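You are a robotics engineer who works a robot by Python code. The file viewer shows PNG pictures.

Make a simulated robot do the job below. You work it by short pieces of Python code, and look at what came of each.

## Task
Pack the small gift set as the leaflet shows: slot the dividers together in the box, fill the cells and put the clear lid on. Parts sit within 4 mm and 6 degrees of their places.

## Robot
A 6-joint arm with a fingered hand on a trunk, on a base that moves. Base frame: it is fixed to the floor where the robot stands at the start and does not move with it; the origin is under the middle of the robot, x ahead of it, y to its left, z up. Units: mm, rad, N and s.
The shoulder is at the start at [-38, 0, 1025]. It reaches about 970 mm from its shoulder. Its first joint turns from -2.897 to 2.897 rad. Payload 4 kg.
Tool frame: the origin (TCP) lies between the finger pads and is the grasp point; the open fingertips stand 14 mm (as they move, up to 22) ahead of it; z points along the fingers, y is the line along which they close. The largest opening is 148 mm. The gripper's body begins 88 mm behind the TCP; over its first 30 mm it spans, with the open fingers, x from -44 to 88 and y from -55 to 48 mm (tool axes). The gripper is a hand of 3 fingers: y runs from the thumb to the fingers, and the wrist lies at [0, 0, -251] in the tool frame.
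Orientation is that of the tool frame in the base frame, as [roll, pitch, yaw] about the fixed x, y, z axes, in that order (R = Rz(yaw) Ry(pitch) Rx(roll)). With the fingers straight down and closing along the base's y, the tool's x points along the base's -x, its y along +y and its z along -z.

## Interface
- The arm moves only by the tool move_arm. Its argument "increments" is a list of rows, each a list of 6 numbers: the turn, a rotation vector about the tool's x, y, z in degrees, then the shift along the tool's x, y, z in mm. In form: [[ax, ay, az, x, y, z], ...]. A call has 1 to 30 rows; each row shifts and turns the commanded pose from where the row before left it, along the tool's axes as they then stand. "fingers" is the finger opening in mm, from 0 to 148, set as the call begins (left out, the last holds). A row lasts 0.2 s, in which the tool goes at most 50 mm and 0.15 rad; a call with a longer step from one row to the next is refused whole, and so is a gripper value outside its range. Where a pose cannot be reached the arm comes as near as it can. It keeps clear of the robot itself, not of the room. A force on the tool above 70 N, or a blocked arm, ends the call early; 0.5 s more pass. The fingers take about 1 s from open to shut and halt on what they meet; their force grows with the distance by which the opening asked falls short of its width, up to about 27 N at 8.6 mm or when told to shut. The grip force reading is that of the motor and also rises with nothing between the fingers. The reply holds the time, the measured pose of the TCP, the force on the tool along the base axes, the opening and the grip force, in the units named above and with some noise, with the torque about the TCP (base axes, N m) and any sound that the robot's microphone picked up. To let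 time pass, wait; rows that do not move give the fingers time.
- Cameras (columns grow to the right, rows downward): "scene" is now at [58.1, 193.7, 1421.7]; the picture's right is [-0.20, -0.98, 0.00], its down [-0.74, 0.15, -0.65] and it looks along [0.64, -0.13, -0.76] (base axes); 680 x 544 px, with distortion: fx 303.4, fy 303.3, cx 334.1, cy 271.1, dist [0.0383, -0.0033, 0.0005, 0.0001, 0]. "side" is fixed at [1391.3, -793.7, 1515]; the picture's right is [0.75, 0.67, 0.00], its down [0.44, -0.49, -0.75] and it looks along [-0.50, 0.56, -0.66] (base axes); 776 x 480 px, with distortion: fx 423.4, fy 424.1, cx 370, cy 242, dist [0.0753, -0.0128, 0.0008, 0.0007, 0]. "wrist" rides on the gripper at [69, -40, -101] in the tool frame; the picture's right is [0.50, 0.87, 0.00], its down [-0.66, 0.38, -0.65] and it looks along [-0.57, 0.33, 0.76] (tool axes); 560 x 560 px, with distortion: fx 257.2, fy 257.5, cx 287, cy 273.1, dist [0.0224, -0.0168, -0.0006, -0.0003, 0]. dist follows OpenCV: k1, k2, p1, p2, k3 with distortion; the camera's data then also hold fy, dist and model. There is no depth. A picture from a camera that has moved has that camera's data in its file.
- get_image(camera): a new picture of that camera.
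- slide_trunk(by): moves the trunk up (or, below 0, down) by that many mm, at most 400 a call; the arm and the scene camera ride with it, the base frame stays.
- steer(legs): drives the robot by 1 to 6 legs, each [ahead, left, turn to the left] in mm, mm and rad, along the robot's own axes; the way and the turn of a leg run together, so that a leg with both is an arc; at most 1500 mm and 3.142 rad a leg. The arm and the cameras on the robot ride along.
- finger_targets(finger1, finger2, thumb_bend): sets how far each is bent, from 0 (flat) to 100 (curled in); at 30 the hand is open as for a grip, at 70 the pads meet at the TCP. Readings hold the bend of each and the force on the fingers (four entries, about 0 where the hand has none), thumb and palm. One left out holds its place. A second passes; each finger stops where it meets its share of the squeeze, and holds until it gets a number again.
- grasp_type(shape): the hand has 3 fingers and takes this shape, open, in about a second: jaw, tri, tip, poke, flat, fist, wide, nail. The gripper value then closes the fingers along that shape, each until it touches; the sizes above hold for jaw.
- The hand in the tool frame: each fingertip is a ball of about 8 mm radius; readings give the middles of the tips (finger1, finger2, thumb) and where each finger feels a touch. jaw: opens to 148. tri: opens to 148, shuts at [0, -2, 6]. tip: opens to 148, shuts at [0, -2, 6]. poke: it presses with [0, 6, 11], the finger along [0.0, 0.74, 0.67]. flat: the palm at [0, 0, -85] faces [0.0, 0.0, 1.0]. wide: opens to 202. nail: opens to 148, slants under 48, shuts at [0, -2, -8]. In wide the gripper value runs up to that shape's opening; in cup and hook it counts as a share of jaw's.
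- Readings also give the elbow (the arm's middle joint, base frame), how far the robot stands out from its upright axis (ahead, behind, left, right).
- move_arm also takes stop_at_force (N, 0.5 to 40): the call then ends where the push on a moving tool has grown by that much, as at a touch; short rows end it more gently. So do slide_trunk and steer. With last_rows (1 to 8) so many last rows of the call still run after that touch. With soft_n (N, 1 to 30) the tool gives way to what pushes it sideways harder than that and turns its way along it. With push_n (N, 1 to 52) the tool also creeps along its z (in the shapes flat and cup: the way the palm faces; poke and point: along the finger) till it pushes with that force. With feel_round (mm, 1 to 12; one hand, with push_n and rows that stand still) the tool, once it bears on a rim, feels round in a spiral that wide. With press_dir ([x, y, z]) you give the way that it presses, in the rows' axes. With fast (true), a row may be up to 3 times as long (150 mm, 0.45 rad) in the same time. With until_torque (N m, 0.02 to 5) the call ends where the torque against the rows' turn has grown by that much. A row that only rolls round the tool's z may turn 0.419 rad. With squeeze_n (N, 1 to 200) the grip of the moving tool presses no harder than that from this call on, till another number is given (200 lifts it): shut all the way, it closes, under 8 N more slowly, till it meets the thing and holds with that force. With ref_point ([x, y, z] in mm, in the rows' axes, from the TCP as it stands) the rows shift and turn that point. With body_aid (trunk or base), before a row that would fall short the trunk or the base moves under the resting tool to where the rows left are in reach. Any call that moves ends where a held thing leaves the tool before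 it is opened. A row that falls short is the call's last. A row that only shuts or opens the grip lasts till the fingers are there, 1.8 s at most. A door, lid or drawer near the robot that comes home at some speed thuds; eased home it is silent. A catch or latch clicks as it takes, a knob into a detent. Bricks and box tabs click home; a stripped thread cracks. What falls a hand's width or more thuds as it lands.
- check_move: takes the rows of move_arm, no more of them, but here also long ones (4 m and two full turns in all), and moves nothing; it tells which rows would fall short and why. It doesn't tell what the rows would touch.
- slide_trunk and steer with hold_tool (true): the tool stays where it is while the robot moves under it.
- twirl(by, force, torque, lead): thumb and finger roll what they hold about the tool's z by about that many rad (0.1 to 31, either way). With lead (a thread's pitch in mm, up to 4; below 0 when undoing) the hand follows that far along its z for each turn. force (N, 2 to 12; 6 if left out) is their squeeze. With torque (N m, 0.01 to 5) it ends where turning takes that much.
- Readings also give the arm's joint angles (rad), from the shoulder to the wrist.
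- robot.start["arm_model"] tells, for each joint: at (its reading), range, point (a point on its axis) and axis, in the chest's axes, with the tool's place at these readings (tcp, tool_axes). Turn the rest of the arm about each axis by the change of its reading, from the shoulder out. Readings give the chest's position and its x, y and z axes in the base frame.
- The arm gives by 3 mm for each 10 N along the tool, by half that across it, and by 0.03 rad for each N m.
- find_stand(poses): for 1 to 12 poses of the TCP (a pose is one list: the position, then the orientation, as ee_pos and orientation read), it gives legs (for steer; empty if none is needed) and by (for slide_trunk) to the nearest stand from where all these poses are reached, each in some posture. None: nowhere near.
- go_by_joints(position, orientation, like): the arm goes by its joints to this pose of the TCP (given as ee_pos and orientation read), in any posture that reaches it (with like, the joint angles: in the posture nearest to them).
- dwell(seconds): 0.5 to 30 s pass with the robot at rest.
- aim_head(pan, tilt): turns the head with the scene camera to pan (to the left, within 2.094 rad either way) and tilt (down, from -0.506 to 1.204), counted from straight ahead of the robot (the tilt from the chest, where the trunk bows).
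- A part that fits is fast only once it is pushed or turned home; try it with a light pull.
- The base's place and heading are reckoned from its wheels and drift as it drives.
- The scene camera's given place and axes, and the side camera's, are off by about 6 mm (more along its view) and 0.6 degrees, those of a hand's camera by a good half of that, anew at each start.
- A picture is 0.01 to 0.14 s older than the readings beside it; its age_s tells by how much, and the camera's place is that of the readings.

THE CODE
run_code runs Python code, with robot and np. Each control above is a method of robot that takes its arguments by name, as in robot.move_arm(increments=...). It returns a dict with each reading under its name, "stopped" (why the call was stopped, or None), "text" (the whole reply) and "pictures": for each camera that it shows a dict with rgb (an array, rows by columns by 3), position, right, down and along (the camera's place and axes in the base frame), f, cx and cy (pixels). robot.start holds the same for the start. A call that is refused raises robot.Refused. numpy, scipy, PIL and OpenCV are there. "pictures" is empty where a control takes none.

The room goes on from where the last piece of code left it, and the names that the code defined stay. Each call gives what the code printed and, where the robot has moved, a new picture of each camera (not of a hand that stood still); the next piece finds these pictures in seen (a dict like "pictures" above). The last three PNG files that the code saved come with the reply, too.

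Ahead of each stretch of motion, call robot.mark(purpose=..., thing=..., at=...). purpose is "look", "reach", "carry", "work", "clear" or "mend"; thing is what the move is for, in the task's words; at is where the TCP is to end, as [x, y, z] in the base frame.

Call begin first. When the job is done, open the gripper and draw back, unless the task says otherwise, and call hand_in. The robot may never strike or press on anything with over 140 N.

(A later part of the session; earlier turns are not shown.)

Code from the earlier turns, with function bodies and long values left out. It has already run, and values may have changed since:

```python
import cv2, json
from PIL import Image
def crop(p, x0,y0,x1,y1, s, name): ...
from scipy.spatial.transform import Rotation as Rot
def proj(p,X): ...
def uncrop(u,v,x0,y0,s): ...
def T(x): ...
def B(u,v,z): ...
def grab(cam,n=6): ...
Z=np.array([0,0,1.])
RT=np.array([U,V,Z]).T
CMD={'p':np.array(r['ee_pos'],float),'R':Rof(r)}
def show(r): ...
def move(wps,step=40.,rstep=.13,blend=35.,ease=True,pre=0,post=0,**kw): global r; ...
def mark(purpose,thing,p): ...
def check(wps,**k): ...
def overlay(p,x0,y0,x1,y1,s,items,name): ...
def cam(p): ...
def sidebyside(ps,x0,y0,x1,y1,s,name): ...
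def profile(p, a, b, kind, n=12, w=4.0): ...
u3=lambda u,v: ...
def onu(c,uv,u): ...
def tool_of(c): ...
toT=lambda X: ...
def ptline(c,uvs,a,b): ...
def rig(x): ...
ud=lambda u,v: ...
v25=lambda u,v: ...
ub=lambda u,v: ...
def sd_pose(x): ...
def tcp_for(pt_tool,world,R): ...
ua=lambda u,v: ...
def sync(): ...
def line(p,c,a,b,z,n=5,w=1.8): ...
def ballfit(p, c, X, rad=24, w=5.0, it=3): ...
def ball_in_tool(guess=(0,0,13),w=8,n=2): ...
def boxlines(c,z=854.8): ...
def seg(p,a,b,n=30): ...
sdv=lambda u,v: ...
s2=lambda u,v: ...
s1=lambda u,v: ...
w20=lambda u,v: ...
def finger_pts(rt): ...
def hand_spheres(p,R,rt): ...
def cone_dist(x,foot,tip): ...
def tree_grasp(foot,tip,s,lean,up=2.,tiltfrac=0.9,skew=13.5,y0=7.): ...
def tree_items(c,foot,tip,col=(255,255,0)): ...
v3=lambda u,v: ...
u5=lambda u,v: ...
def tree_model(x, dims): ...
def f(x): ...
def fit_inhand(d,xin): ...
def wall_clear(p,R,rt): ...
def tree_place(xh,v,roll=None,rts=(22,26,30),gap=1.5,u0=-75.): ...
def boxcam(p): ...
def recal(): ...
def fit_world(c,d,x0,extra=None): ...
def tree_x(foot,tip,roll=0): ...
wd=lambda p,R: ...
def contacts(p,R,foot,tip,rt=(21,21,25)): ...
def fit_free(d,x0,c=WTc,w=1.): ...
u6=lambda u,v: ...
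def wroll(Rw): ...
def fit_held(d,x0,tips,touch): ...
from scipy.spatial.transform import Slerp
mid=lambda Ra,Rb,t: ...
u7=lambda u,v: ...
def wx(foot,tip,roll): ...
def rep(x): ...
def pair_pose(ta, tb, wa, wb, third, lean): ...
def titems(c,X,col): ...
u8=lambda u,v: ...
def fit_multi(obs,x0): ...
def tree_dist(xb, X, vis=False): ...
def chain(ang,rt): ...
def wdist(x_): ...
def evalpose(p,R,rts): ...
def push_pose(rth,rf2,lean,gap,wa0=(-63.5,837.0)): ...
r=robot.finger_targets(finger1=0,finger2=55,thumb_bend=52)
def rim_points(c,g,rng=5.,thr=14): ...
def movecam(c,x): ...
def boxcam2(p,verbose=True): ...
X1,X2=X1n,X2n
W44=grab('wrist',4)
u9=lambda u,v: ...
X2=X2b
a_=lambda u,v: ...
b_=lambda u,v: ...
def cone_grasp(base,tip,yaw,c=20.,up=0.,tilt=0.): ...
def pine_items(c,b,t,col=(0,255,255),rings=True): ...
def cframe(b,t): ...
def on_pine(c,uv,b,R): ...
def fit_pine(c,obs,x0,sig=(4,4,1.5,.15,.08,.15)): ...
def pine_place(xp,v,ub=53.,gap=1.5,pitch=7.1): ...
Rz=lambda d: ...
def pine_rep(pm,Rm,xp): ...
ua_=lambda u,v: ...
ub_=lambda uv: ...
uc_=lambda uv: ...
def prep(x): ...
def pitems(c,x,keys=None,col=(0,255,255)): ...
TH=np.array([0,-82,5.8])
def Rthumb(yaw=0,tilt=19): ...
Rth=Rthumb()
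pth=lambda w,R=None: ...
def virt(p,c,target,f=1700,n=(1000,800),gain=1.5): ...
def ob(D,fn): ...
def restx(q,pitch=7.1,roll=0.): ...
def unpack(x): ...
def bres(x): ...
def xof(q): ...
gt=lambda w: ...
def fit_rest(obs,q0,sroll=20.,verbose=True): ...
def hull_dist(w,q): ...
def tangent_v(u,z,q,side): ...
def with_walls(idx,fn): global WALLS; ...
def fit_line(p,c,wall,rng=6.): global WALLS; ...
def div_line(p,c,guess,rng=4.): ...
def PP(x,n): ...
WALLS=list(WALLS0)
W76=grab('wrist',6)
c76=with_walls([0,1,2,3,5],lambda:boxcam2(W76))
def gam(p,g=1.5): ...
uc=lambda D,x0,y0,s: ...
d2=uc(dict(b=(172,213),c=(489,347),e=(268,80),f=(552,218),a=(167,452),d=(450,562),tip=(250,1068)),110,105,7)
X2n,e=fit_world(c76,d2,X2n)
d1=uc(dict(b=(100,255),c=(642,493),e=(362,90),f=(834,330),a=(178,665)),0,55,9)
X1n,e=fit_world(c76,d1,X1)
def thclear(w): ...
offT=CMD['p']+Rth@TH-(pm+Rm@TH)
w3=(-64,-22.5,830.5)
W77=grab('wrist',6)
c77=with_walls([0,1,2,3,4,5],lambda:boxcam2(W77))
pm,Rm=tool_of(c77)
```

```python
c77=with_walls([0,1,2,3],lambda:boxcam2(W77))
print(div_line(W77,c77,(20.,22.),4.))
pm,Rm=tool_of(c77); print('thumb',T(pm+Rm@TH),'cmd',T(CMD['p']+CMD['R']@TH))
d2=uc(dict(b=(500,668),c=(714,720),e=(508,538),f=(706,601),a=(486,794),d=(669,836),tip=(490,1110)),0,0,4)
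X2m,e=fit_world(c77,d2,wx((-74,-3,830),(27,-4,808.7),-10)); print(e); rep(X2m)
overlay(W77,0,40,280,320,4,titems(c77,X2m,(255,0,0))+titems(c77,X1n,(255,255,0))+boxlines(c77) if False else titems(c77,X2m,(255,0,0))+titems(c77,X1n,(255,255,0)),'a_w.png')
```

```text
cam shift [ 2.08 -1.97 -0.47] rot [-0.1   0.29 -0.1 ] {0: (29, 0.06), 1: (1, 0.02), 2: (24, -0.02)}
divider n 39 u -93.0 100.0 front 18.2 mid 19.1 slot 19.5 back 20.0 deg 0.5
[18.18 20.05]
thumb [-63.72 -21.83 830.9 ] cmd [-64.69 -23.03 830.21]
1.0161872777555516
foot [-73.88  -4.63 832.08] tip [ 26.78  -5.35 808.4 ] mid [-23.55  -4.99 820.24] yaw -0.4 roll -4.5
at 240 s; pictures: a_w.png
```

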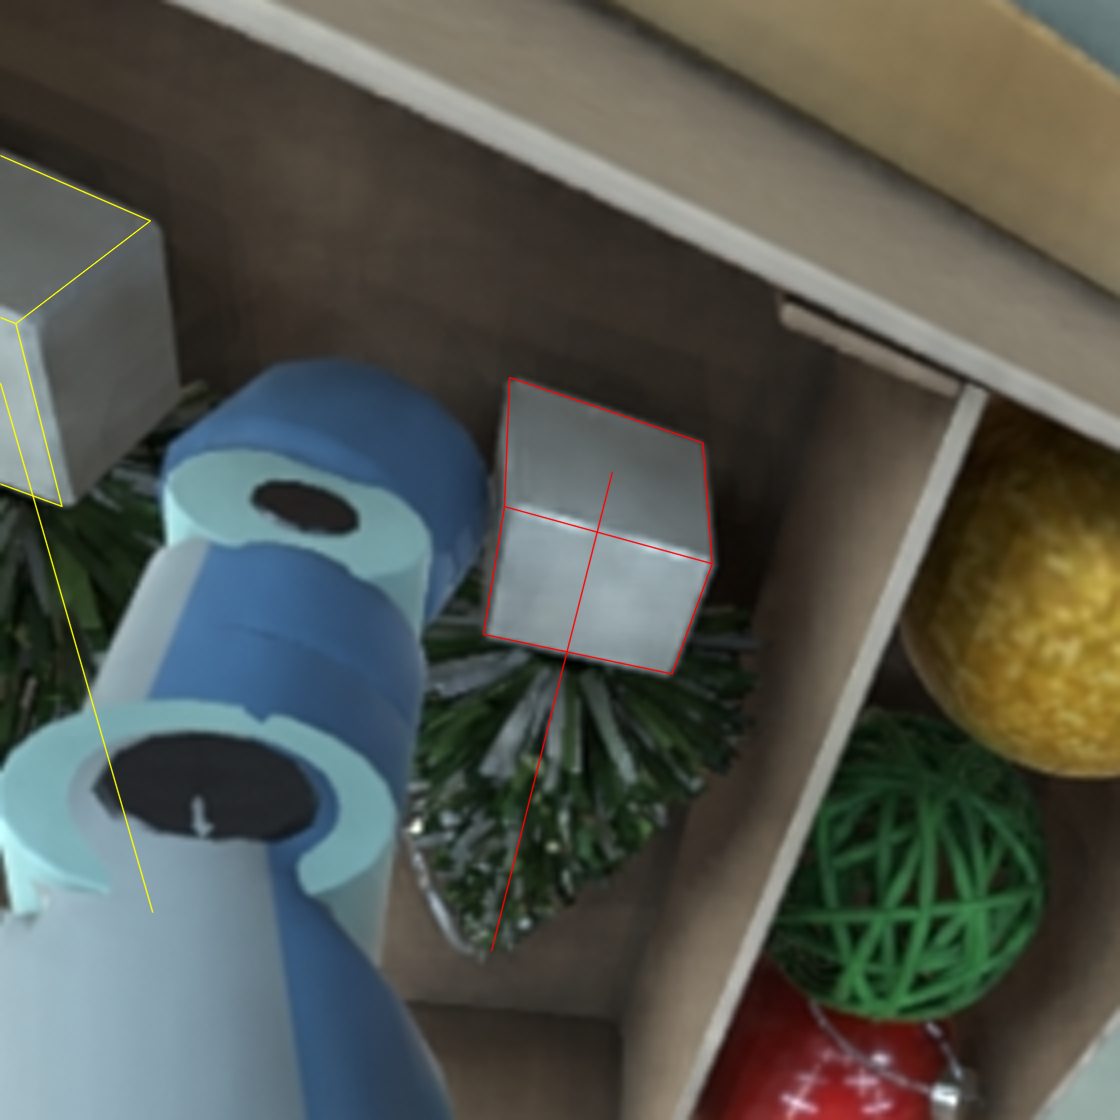

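```python
for k,v in list(globals().items()):
    if isinstance(v,np.ndarray) and v.shape==(6,) and k[0] in 'Xx':
        t=T(v[:3])
        if -100<t[0]<-40 and abs(t[1])<80: print(k,end=' '); rep(v)
Wk=sorted([k for k in globals() if k.startswith('W') and k[1:].isdigit()],key=lambda k:int(k[1:])); print(Wk)
ims=[]
for k in Wk:
    n=int(k[1:])
    if 36<=n<=59:
        im=cv2.resize(globals()[k]['rgb'],(280,280)).copy(); cv2.putText(im,k,(5,270),0,.7,(255,255,0),2); ims.append(im)
while len(ims)%6: ims.append(np.zeros_like(ims[0]))
Image.fromarray(np.vstack([np.hstack(ims[i:i+6]) for i in range(0,len(ims),6)])).save('a_w.png')
```

```text
x foot [-73.98 -11.55 829.45] tip [ 26.79  -1.11 808.72] mid [-23.6   -6.33 819.09] yaw 5.9 roll 13.4
X2 foot [-72.77  -4.37 830.21] tip [ 28.26  -3.9  808.12] mid [-22.25  -4.13 819.16] yaw 0.3 roll 10.0
X1 foot [-74.06 -50.57 831.32] tip [ 26.85 -49.19 808.76] mid [-23.61 -49.88 820.04] yaw 0.8 roll 11.5
Xf foot [-73.95 -49.53 835.08] tip [ 27.27 -46.3  814.12] mid [-23.34 -47.91 824.6 ] yaw 1.8 roll 13.0
X2b foot [-72.77  -4.37 830.21] tip [ 28.26  -3.9  808.12] mid [-22.25  -4.13 819.16] yaw 0.3 roll 10.0
X1b foot [-75.5  -51.2  831.11] tip [ 25.61 -50.8  809.38] mid [-24.94 -51.   820.25] yaw 0.2 roll 10.1
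X2m foot [-73.88  -4.63 832.08] tip [ 26.78  -5.35 808.4 ] mid [-23.55  -4.99 820.24] yaw -0.4 roll -4.5
X1m foot [-74.8 -50.6 831.5] tip [ 26.26 -49.   809.61] mid [-24.27 -49.8  820.55] yaw 0.9 roll 12.0
X2n foot [-74.31 -12.82 831.17] tip [ 26.41  -4.48 809.25] mid [-23.95  -8.65 820.21] yaw 4.7 roll 13.3
X1n foot [-76.14 -51.1  830.9 ] tip [ 24.98 -46.96 809.67] mid [-25.58 -49.03 820.29] yaw 2.3 roll 13.1
Xt foot [-75.5  -3.6 831. ] tip [ 25.46  -4.   808.61] mid [-25.02  -3.8  819.8 ] yaw -0.2 roll 12.0
X2c foot [-72.74  -4.39 830.13] tip [ 28.32  -3.62 808.22] mid [-22.21  -4.   819.18] yaw 0.4 roll 10.1
['W1', 'W2', 'W3', 'W4', 'W5', 'W6', 'W7', 'W8', 'W9', 'W10', 'W11', 'W12', 'W13', 'W14', 'W15', 'W16', 'W17', 'W18', 'W19', 'W20', 'W21', 'W22', 'W23', 'W24', 'W25', 'W26', 'W27', 'W28', 'W29', 'W30', 'W31', 'W32', 'W33', 'W34', 'W35', 'W36', 'W37', 'W38', 'W39', 'W40', 'W41', 'W42', 'W43', 'W44', 'W45', 'W46', 'W47', 'W48', 'W49', 'W50', 'W51', 'W52', 'W53', 'W54', 'W55', 'W56', 'W57', 'W58', 'W59', 'W60', 'W61', 'W62', 'W63', 'W64', 'W65', 'W66', 'W67', 'W68', 'W69', 'W70', 'W71', 'W72', 'W73', 'W74', 'W75', 'W76', 'W77']
at 240 s; pictures: a_w.png
```

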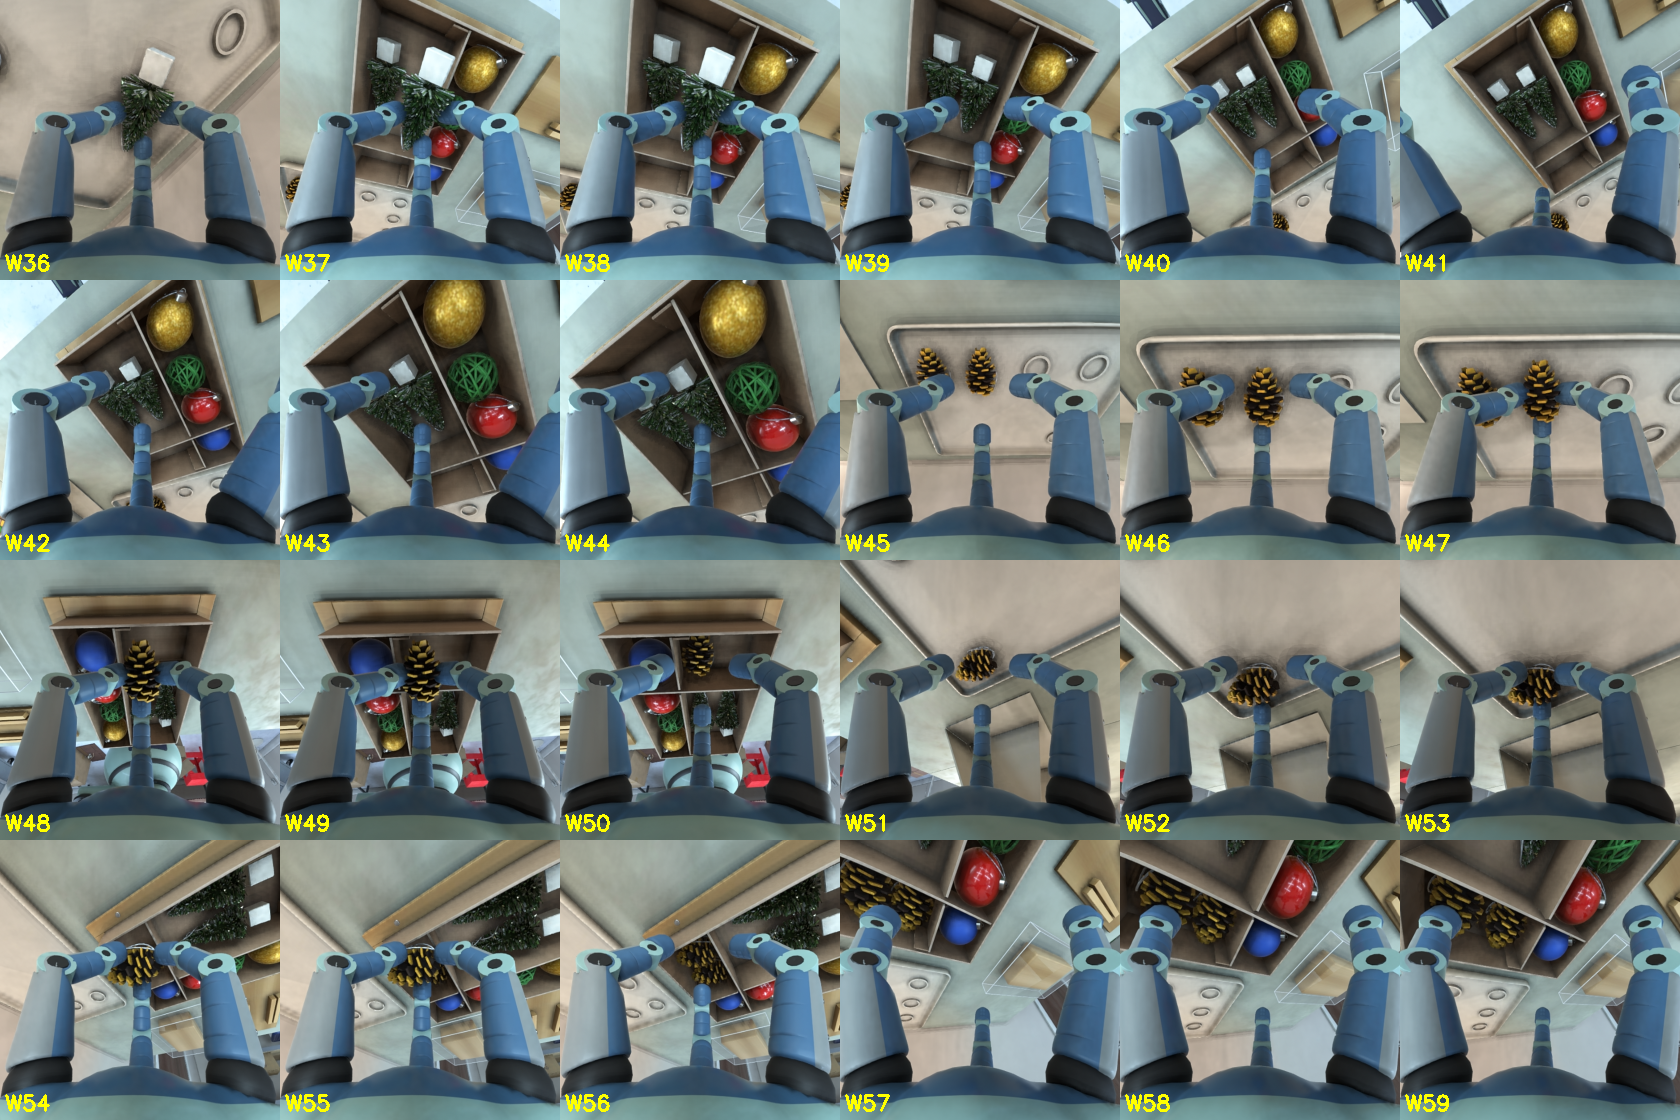

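```python
ims=[]
for k in ('W39','W41','W42','W43','W44'):
    p=globals()[k]; c=with_walls([0,1,2,3],lambda:boxcam2(p,False)); v=virt(p,c,(-62,-8,830),f=1500*np.linalg.norm(B(-62,-8,830)-c['position'])/140,n=(560,560))
    im=v['rgb'].copy()
    for kind,uv,col in titems(v,X2,(255,0,0)): cv2.polylines(im,[np.round(uv).astype(np.int32)],False,col,1,cv2.LINE_AA)
    pm_,Rm_=tool_of(c); cv2.putText(im,k,(5,550),0,.8,(255,255,0),2); ims.append(im); print(k,T(pm_), T(pm_+Rm_@np.array([0,-37,6])))
ims.append(np.zeros_like(ims[0]))
Image.fromarray(np.vstack([np.hstack(ims[:3]),np.hstack(ims[3:])])).save('a_w.png')
```

```text
W39 [-13.34   2.46 871.96] [-21.42 -34.06 869.51]
W41 [-11.99 -31.33 900.66] [-45.22 -48.06 896.09]
W42 [-28.06  -8.88 883.1 ] [-60.61 -27.47 883.49]
W43 [-24.46  -8.63 847.48] [-57.03 -27.17 848.29]
W44 [-29.84  -2.82 835.37] [-62.32 -21.5  836.23]
at 240 s; pictures: a_w.png
```

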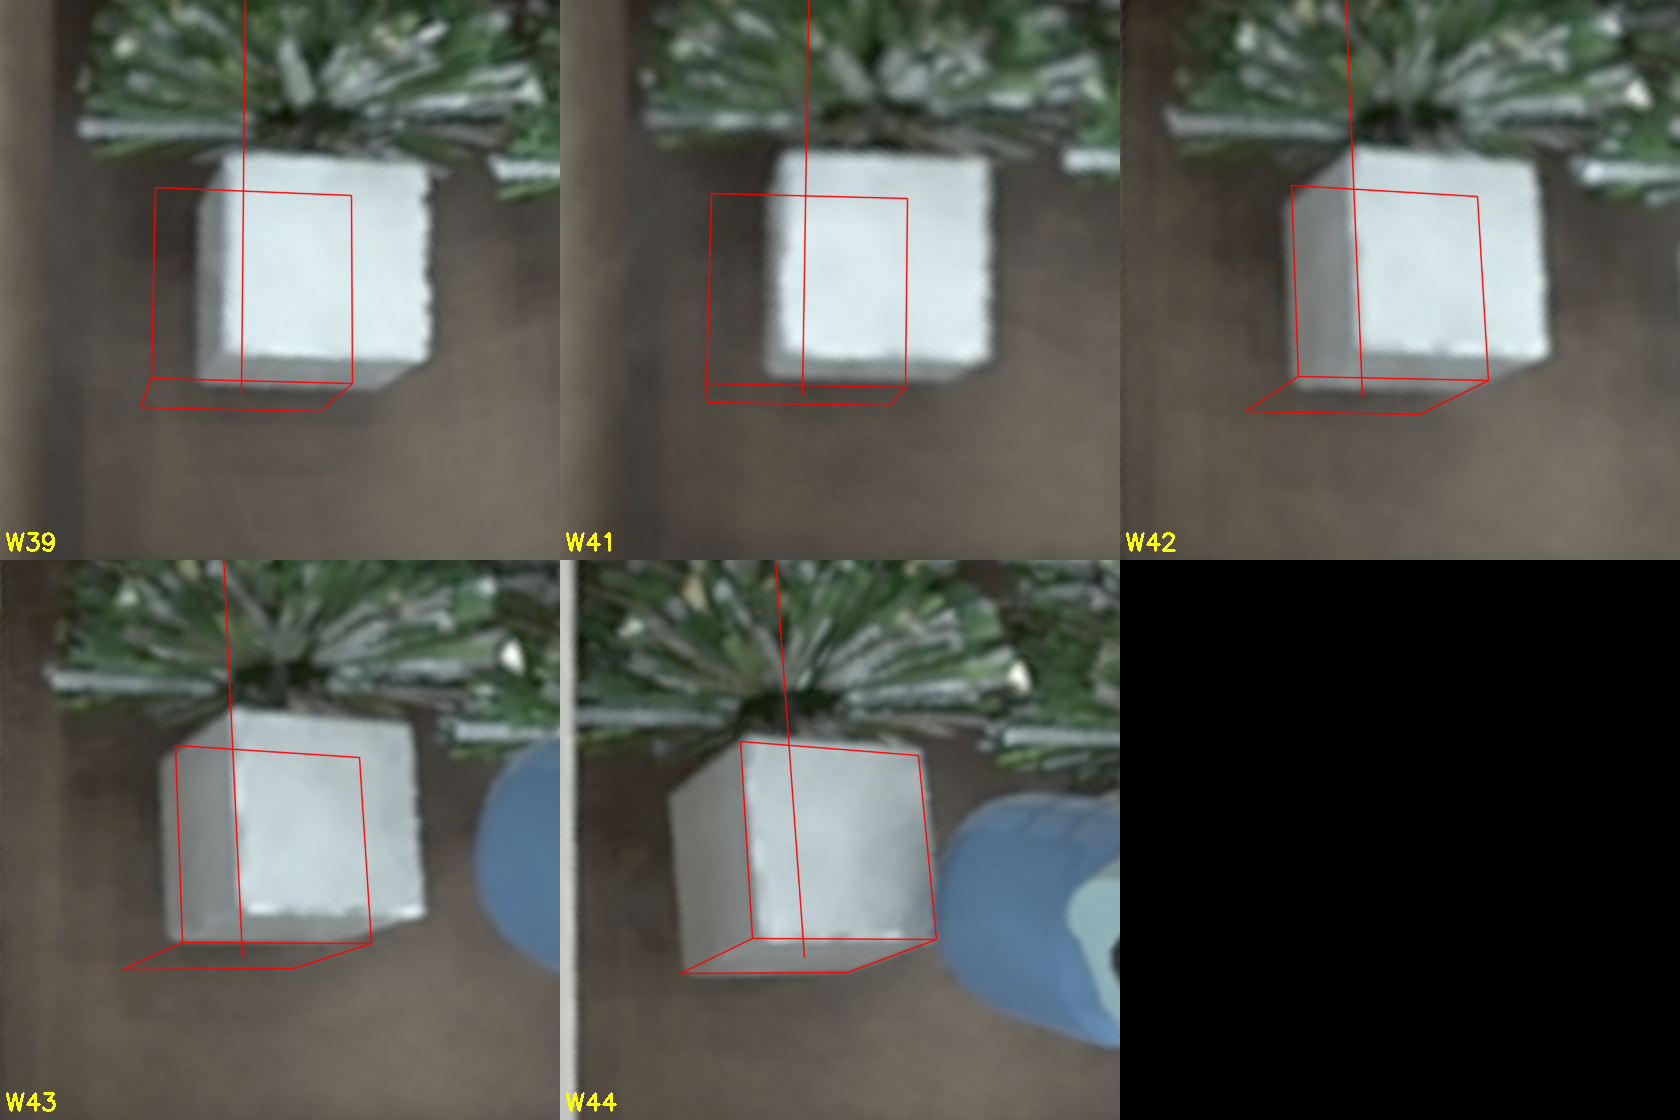

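```python
w4=(-66,-28,868)
mark('clear','second tree',gt(w4))
move([(gt((-64.5,-26.5,832)),Rth),(gt((-65,-29,845)),Rth),(gt(w4),Rth)],step=8,blend=3,post=3)
W78=grab('wrist',6); c78=with_walls([0,1,2,3,4,5],lambda:boxcam2(W78))
pm,Rm=tool_of(c78); print('thumb',T(pm+Rm@TH),'cmd',T(CMD['p']+CMD['R']@TH))
overlay(W78,0,20,280,300,4,titems(c78,X2n,(255,0,0))+titems(c78,X2m,(0,255,0))+titems(c78,X1n,(255,255,0)),'a_w.png')
```

```text
t 241.7 tcp [-65.65  46.98 900.7 ] err [ 1.04 -0.14  0.81] rot err [0.34, 0.06, -0.12] F [ 0.15 -0.4   0.  ] M [0.04, -0.04, 0.02] w 147.5 grip 0.2 [0.0, 0.0, 0.0, 0.0, 0.0, 0.0] tips [[71.0, 41.2, 5.8], [-71.3, 41.1, 5.5], [1.0, -81.8, 6.0]] j [-0.094, -0.066, 0.0, 2.393, 0.503, 0.709, -2.011] stopped None
   > mean force: [0.3, 0.03, -0.28]
   > joints allow a turn about the tool's z of: [4.887, -0.873]
cam shift [ 1.    3.45 -1.96] rot [-0.91 -0.34 -0.4 ] {0: (31, -0.14), 1: (11, -0.03), 2: (33, 0.28), 4: (39, -0.25), 5: (24, -0.3)}
thumb [-65.52 -25.07 866.58] cmd [-66.69 -28.53 867.71]
at 242 s; pictures: scene, wrist, side, a_w.png
```

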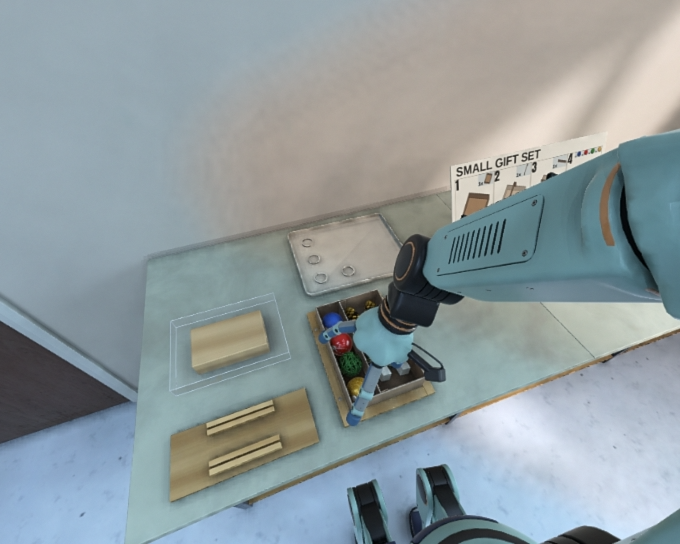

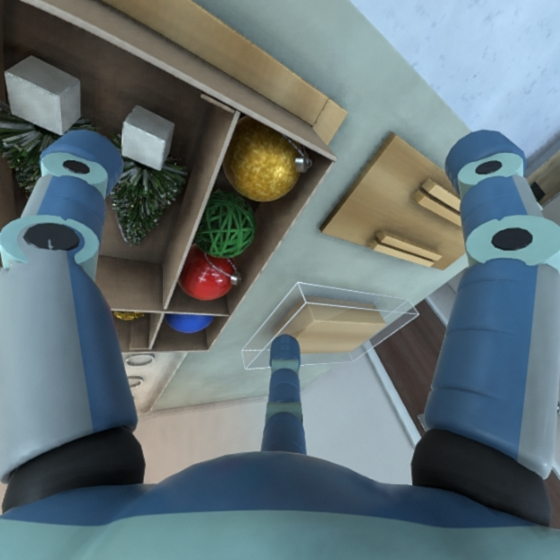

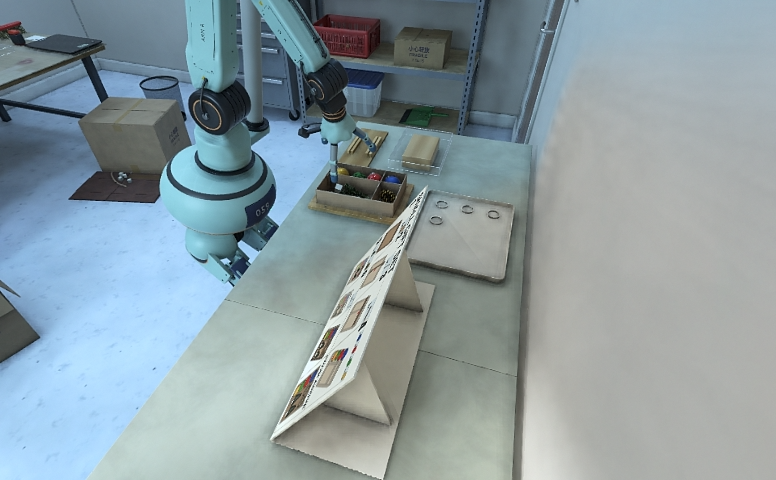

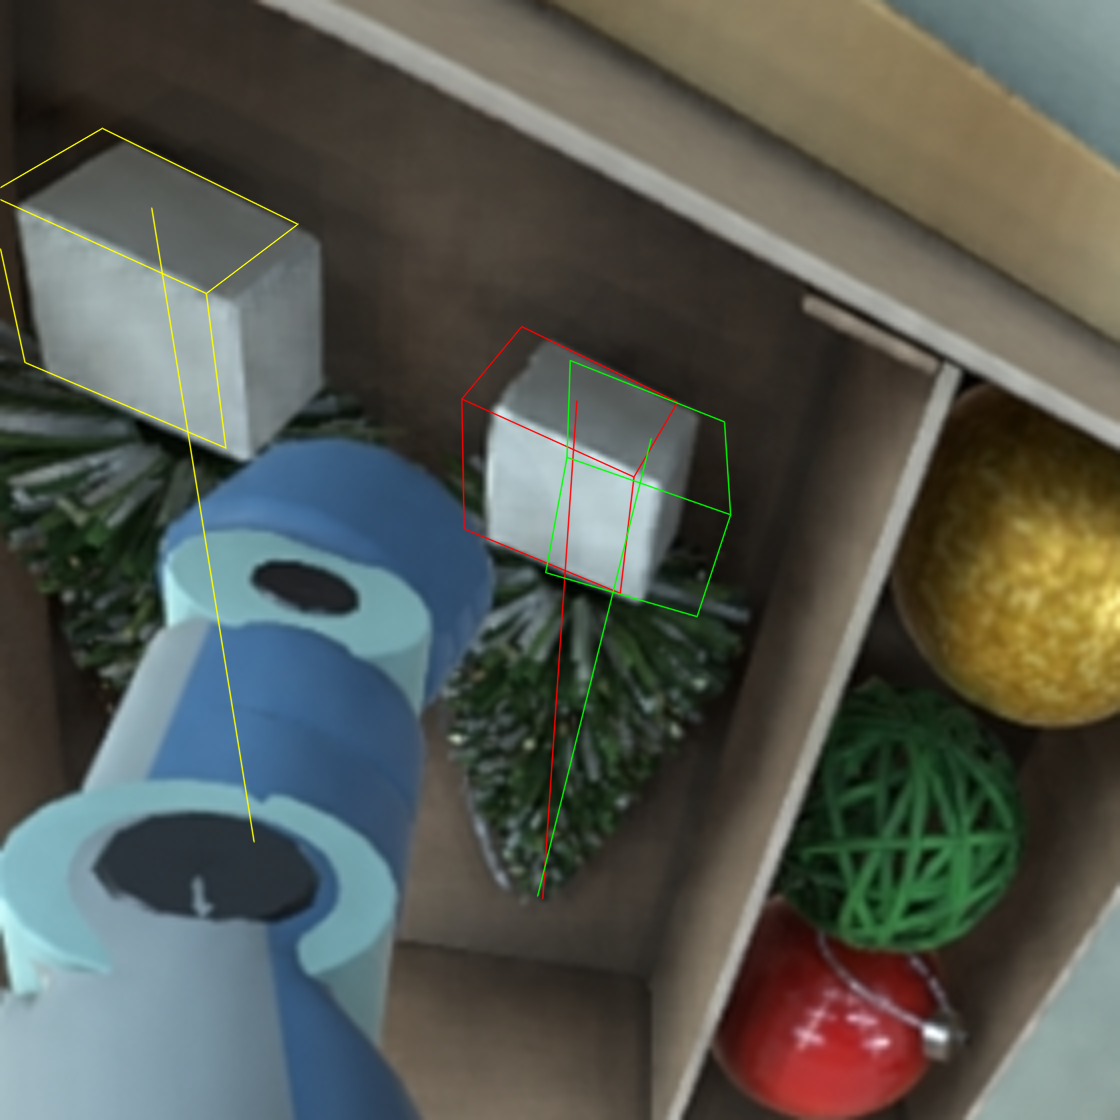

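```python
c78=with_walls([0,1,2,3],lambda:boxcam2(W78))
print(div_line(W78,c78,(20.,22.),4.))
Q=fit_line(W78,c78,((50.5,73),(50.5,-72),853.3),5.); print(np.round(Q[::2,:2],1).tolist())
d2=uc(dict(b=(489,410),c=(661,484),e=(545,338),f=(700,412),a=(487,540),d=(643,604),tip=(530,902)),0,20,4)
X2o,e=fit_world(c78,d2,X2n); print(e); rep(X2o)
d1=uc(dict(b=(17,207),c=(233,302),e=(124,141),f=(322,238),a=(44,368),d=(249,462)),0,20,4)
X1o,e=fit_world(c78,d1,X1); print(e); rep(X1o)
overlay(W78,0,20,360,380,3,titems(c78,X2o,(255,0,0))+titems(c78,X1o,(255,255,0))+[('line',proj(c78,[B(*(np.array(a)+t*(np.array(b)-np.array(a))),z) for t in np.linspace(0,1,12)]),(0,255,255)) for a,b,z in WALLS],'a_w.png')
```

```text
cam shift [1.86 0.22 0.64] rot [-0.47  0.28 -0.12] {0: (31, 0.01), 1: (10, 0.05), 2: (34, 0.0)}
divider n 39 u -93.0 100.0 front 18.4 mid 19.3 slot 19.7 back 20.2 deg 0.48
[18.38 20.16]
[[51.0, 66.3], [50.8, 59.5], [50.5, 52.8], [50.6, 46.0], [50.5, 39.3], [50.8, 32.5], [50.9, 25.8], [51.2, 15.7], [51.0, 8.9], [50.7, 2.2], [50.9, -4.6], [51.0, -11.3]]
1.2335472905488158
foot [-74.21 -11.84 831.38] tip [ 26.82  -7.1  809.82] mid [-23.69  -9.47 820.6 ] yaw 2.7 roll 11.0
1.125796964210799
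foot [-75.93 -51.2  831.33] tip [ 25.07 -48.48 809.3 ] mid [-25.43 -49.84 820.31] yaw 1.5 roll 12.6
at 242 s; pictures: a_w.png
```

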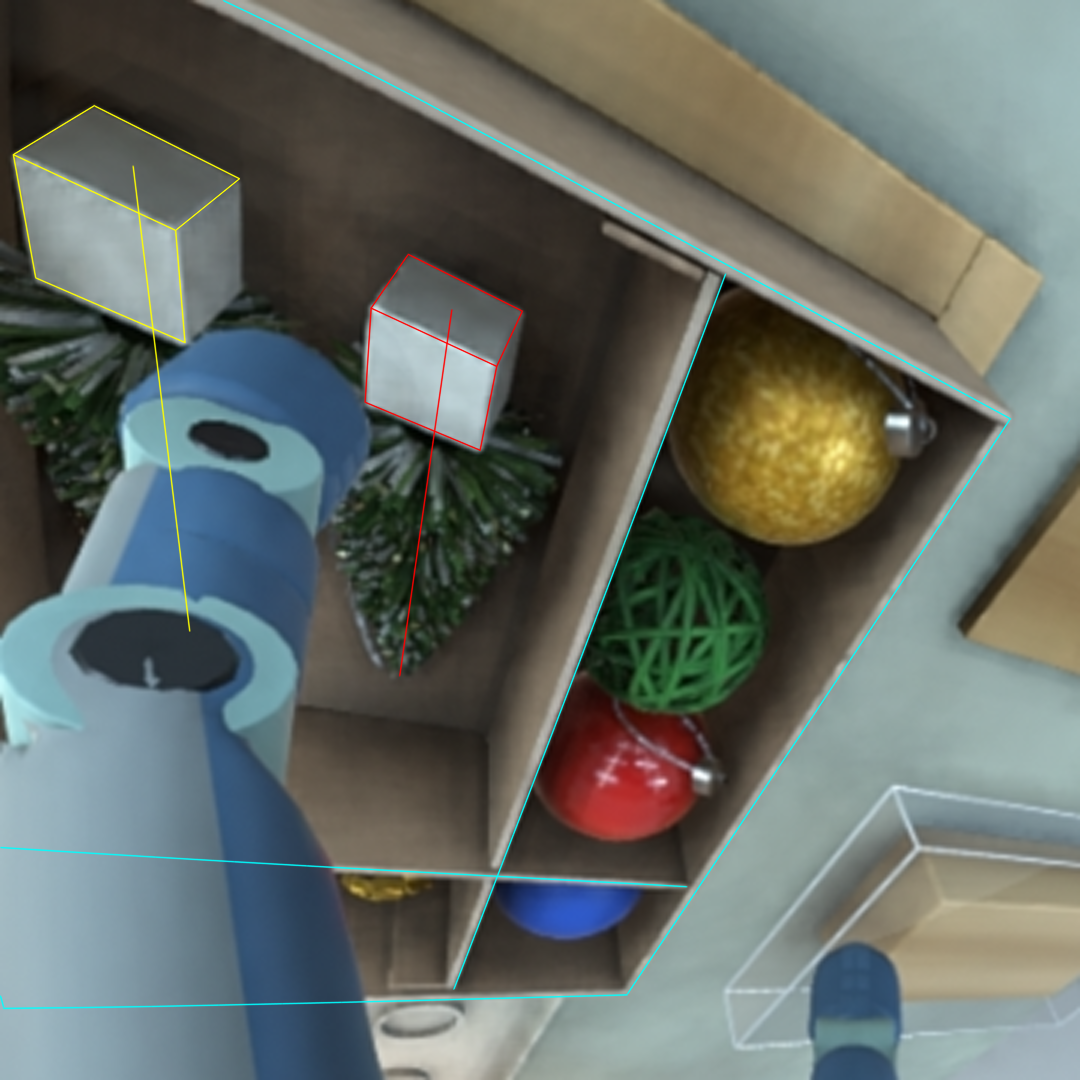

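```python
WALLS[4]=((-103,18.9),(110,20.6),853.3)
c44=with_walls([0,1,2,3],lambda:boxcam2(W44,False)); p44,R44=tool_of(c44); print(T(p44),np.round(RT.T@R44,2))
for k,v in list(globals().items()):
    if isinstance(v,np.ndarray) and v.shape==(3,3) and abs(np.linalg.det(v)-1)<1e-3:
        a=np.degrees(np.linalg.norm(Rot.from_matrix(v.T@R44).as_rotvec()))
        if a<6: print(k,round(a,2))
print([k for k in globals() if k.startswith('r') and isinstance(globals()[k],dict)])
print([k for k in W44.keys()])
# tip radii from the old picture
for rt in (30,33,36,39,42):
    print(rt,T(p44+R44@chain(-90,rt)[0][0]).round(1),T(p44+R44@chain(150,rt)[0][0]).round(1),evalpose(p44,R44,(111,rt,rt)))
overlay(W44,0,120,400,400,3,[('pt',proj(c44,[p44+R44@chain(a,rt)[0][0] for a in(-90,150) for rt in (30,36,42)]),(255,0,0))],'a_w.png')
```

```text
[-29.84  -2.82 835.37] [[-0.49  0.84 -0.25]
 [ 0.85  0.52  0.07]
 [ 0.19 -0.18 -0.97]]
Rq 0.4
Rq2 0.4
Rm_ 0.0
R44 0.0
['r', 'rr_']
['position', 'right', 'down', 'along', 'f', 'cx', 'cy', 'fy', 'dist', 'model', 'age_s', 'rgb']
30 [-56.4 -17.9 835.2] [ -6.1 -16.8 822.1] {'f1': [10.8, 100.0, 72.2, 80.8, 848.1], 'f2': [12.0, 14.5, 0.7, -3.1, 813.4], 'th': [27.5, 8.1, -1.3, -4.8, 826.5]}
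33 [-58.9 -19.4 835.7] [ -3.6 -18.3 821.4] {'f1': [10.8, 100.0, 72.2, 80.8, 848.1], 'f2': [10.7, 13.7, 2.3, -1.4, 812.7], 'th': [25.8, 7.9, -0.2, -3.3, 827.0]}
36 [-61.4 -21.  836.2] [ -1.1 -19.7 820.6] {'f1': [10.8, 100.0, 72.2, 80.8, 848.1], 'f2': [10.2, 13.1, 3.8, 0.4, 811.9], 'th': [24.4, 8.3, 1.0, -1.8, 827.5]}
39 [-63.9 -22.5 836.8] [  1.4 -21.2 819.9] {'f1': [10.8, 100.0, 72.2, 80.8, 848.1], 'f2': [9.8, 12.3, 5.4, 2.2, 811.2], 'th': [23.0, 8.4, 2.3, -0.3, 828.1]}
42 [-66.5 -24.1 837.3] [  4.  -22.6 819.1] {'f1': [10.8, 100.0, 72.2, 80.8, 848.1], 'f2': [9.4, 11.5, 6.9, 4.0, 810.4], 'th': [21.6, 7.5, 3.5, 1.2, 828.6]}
at 242 s; pictures: a_w.png
```

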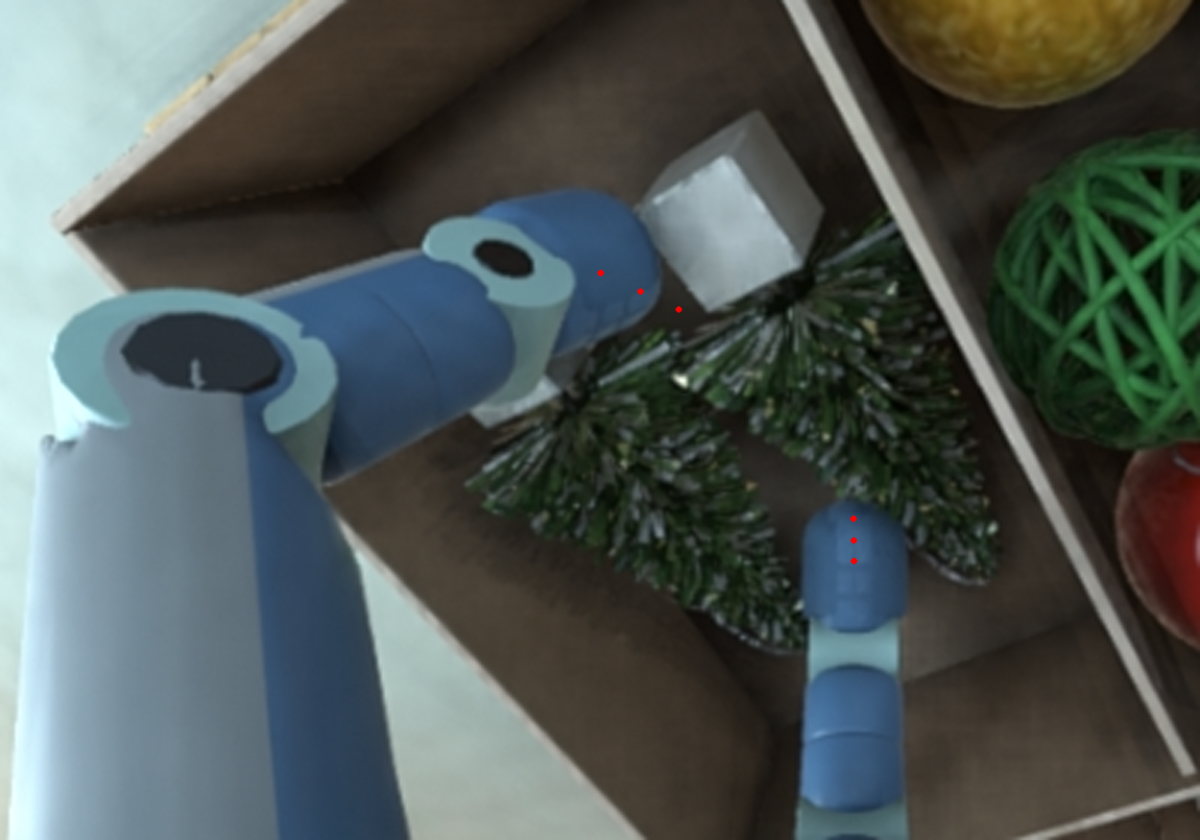

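```python
X2old=X2.copy()
for lean in (-10,-5,0,5,10,15):
    p_,R_=push_pose(40.5,35,lean,0); print(lean,T(p_).round(1),np.degrees(np.linalg.norm(Rot.from_matrix(R_.T@R44).as_rotvec())).round(1),evalpose(p_,R_,(111,35,40.5)))
```

```text
-10 [-29.4  -1.3 830. ] 15.0 {'f1': [-1.8, 104.3, 68.3, 76.4, 814.5], 'f2': [9.1, 14.4, 2.4, -0.3, 811.1], 'th': [24.4, 8.8, 1.8, -0.0, 828.3]}
-5 [-29.   -1.5 831.6] 10.0 {'f1': [1.6, 103.3, 69.7, 78.0, 825.5], 'f2': [8.7, 14.4, 2.7, -0.3, 811.1], 'th': [24.4, 8.8, 2.1, -0.0, 828.3]}
0 [-28.5  -1.9 833.2] 5.0 {'f1': [5.7, 102.0, 71.3, 79.7, 836.5], 'f2': [8.3, 14.0, 2.9, -0.3, 811.1], 'th': [24.3, 8.8, 2.4, -0.0, 828.3]}
5 [-28.1  -2.5 834.7] 0.9 {'f1': [10.4, 100.6, 72.8, 81.3, 847.3], 'f2': [8.0, 13.4, 3.1, -0.3, 811.1], 'th': [24.3, 8.7, 2.6, -0.0, 828.3]}
10 [-27.6  -3.2 836.2] 5.1 {'f1': [15.8, 99.1, 74.5, 82.9, 857.9], 'f2': [7.7, 12.6, 3.3, -0.3, 811.1], 'th': [24.2, 7.5, 2.8, -0.0, 828.3]}
15 [-27.2  -4.  837.7] 10.1 {'f1': [21.7, 97.4, 76.1, 84.5, 868.2], 'f2': [7.5, 11.5, 3.5, -0.3, 811.1], 'th': [24.0, 6.3, 3.1, -0.0, 828.3]}
at 242 s; pictures: none, as the robot has not moved
```

```python
X1=wx((-75.3,-51,831.3),(25.7,-49,809.2),12); X2=wx((-74.2,-12.2,831.0),(26.7,-5.8,809.0),12)
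ps_,Rs_=push_pose(40.5,35,5,1.0,wa0=(-63.5,838.7)); print(T(ps_),evalpose(ps_,Rs_,(111,35,40.5)))
X2k=X2.copy(); X2=wx((-74.2,-3.5,831.0),(26.8,-3.8,809.0),12)
pe_,Re_=push_pose(40.5,35,5,0.0,wa0=(-63.2,838.0)); print(T(pe_),evalpose(pe_,Re_,(111,35,40.5))); X2t=X2.copy(); X2=X2k
for p_,R_ in((ps_,Rs_),(pe_,Re_)): print(T(p_+R_@chain(-90,40.5)[0][0]),T(p_+R_@chain(150,35)[0][0]))
for dz in (5,10,15,20,25,30): print(dz,evalpose(ps_+Z*dz,Rs_,(111,35,40.5)))
off2=np.array(CMD['p']-tool_of(c78)[0]); print(RT.T@off2)
pre=ps_+Z*24+off2
p0,R0=CMD['p'].copy(),CMD['R'].copy()
for t in np.linspace(0,1,6): print(round(t,1),evalpose(p0+(pre-p0)*t-off2,Slerp([0,1],Rot.from_matrix([R0,Rs_]))(t).as_matrix(),(111,35,40.5)))
print(check([(pre,Rs_),(ps_,Rs_),(pe_,Re_)]))
```

```text
[-29.4   -8.56 835.98] {'f1': [8.1, 98.0, 72.8, 81.6, 848.4], 'f2': [7.4, 10.1, 3.9, 0.5, 812.0], 'th': [24.1, 2.6, 3.9, 1.0, 830.0]}
[-27.68  -1.91 835.39] {'f1': [11.2, 102.2, 73.5, 82.0, 847.9], 'f2': [7.6, 14.1, 3.3, -0.1, 811.5], 'th': [24.8, 8.6, 3.0, -0.0, 829.3]}
[-63.5 -31.  838.7] [ -1.03 -23.44 820.74]
[-63.2  -22.05 838.  ] [ -0.31 -18.63 820.23]
5 {'f1': [11.7, 101.5, 76.3, 85.9, 853.4], 'f2': [9.9, 11.6, 6.3, 2.4, 817.0], 'th': [24.9, 4.9, 7.1, 3.4, 835.0]}
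10 {'f1': [15.8, 105.0, 79.9, 90.2, 858.4], 'f2': [12.7, 13.5, 9.3, 5.2, 822.0], 'th': [26.4, 7.1, 11.0, 7.0, 840.0]}
15 {'f1': [19.8, 108.5, 83.5, 94.6, 863.4], 'f2': [15.2, 16.0, 12.7, 8.5, 827.0], 'th': [28.4, 10.3, 15.3, 11.2, 845.0]}
20 {'f1': [23.7, 112.1, 87.0, 98.9, 868.4], 'f2': [17.9, 18.9, 16.5, 12.2, 832.0], 'th': [30.4, 14.1, 19.7, 15.6, 850.0]}
25 {'f1': [27.8, 115.6, 90.6, 103.3, 873.4], 'f2': [20.6, 22.2, 20.4, 16.2, 837.0], 'th': [32.0, 18.3, 24.3, 20.2, 855.0]}
30 {'f1': [31.7, 119.3, 94.2, 107.8, 878.4], 'f2': [23.2, 25.7, 24.5, 20.2, 842.0], 'th': [33.6, 22.7, 29.0, 24.9, 860.0]}
[-1.29 -1.56 -0.28]
0.0 {'f1': [87.7, 156.0, 138.0, 144.1, 922.5], 'f2': [37.3, 113.7, 86.2, 82.9, 891.7], 'th': [20.1, 55.7, 36.8, 36.1, 872.8]}
0.2 {'f1': [75.9, 150.5, 130.7, 137.5, 918.0], 'f2': [33.0, 94.8, 68.5, 65.0, 879.6], 'th': [20.8, 46.3, 30.3, 28.0, 868.0]}
0.4 {'f1': [64.3, 144.0, 122.4, 130.4, 910.7], 'f2': [17.0, 76.5, 51.3, 47.9, 867.8], 'th': [25.5, 37.6, 27.4, 23.8, 864.0]}
0.6 {'f1': [55.3, 134.4, 112.7, 120.2, 900.6], 'f2': [4.4, 57.9, 35.4, 31.9, 856.5], 'th': [30.3, 29.3, 25.9, 22.1, 860.4]}
0.8 {'f1': [43.3, 124.3, 100.4, 110.3, 887.7], 'f2': [15.3, 39.4, 23.3, 19.4, 845.9], 'th': [30.3, 22.7, 24.4, 20.5, 857.2]}
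1.0 {'f1': [27.1, 114.9, 89.9, 102.4, 872.4], 'f2': [20.0, 21.5, 19.6, 15.4, 836.0], 'th': [31.7, 17.4, 23.4, 19.3, 854.0]}
every row is in reach
fingertips at the last pose, as now bent (base frame): [[652.0, 3.0, 836.0], [763.0, -81.0, 807.0], [639.0, -139.0, 846.0]]
at 242 s; pictures: scene, wrist, side
```

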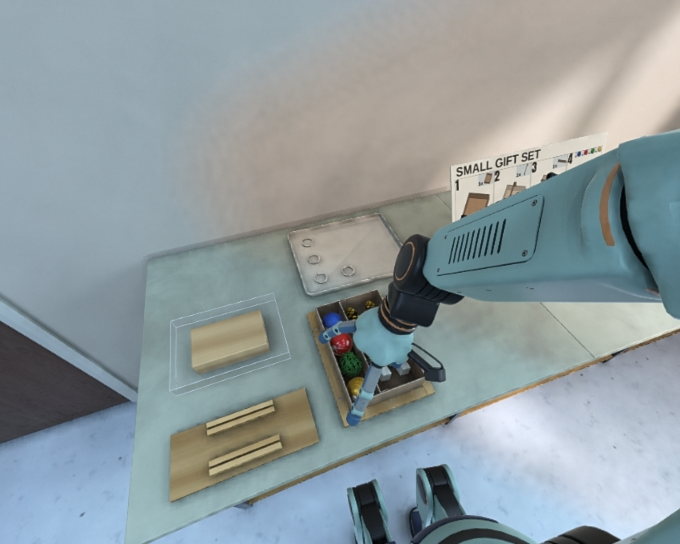

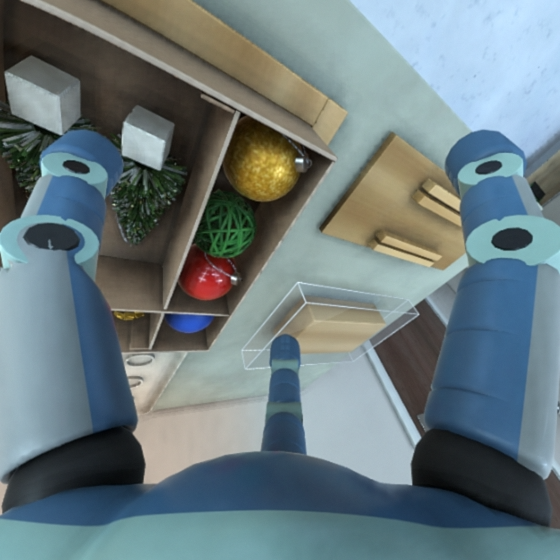

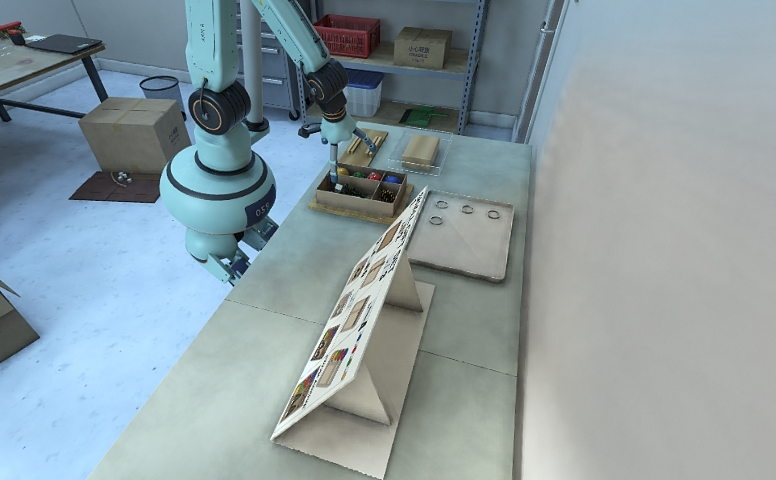

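```python
mark('mend','second tree',pre)
r=robot.finger_targets(finger1=0,finger2=55,thumb_bend=52); show(r)
Rmid=Slerp([0,1],Rot.from_matrix([R0,Rs_]))(.75).as_matrix()
move([(p0+(pre-p0)*.75+Z*15,Rmid),(pre,Rs_)],step=25,blend=12,post=1)
W79=grab('wrist',6); c79=with_walls([0,1,2,3],lambda:boxcam2(W79))
pm,Rm=tool_of(c79); tips=np.array(r['fingertips']); print('tips',[T(pm+Rm@t).round(1) for t in tips],'want',[T(pre-off2+Rs_@t).round(1) for t in tips])
print(div_line(W79,c79,(19.,20.5),4.))
overlay(W79,20,60,380,400,3,titems(c79,X2,(255,0,0))+titems(c79,X1,(255,255,0)),'a_w.png')
```

```text
t 243.0 tcp [-65.74  47.02 900.6 ] err [ 0.95 -0.1   0.71] rot err [0.34, 0.06, -0.12] F [ 0.11  0.72 -0.7 ] M [-0.0, -0.01, 0.0] w 134.9 grip 0.1 [0.0, 0.0, 0.0, 0.0, 0.0, 0.1] tips [[98.3, 56.6, -13.9], [-35.2, 19.7, 8.0], [1.0, -53.9, 10.5]] j [-0.094, -0.066, 0.0, 2.393, 0.503, 0.709, -2.011] stopped None
   > mean force: [0.16, 0.24, -0.02]
t 245.4 tcp [-31.53  -6.89 859.5 ] err [-0.84  3.23 -0.2 ] rot err [0.66, 0.05, -0.23] F [ 0.56  0.73 -0.8 ] M [0.04, 0.01, 0.01] w 124.1 grip 0.1 [0.0, 0.0, 0.0, 0.1, 0.0, 0.1] tips [[98.3, 56.6, -13.9], [-31.4, 17.9, 5.6], [-0.1, -40.8, 4.2]] j [-0.133, 0.229, 0.0, 2.087, 0.049, 0.927, -0.625] stopped None
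   > joints allow a turn about the tool's z of: [3.491, -2.269]
cam shift [ 1.58  0.42 -1.49] rot [-0.31  0.71 -0.02] {0: (31, 0.0), 1: (12, -0.12), 2: (26, -0.09), 3: (17, 0.19)}
tips [array([-31.9, 105.3, 880.8]), array([ -1.1, -22.4, 842.8]), array([-64. , -29.4, 863.3])] want [array([-31.9, 103.6, 881.5]), array([ -0.1, -24.1, 844.6]), array([-63.2, -31.3, 864.3])]
divider n 39 u -93.0 100.0 front 18.9 mid 20.3 slot 20.9 back 21.7 deg 0.77
[18.89 21.74]
at 245 s; pictures: scene, wrist, side, a_w.png
```

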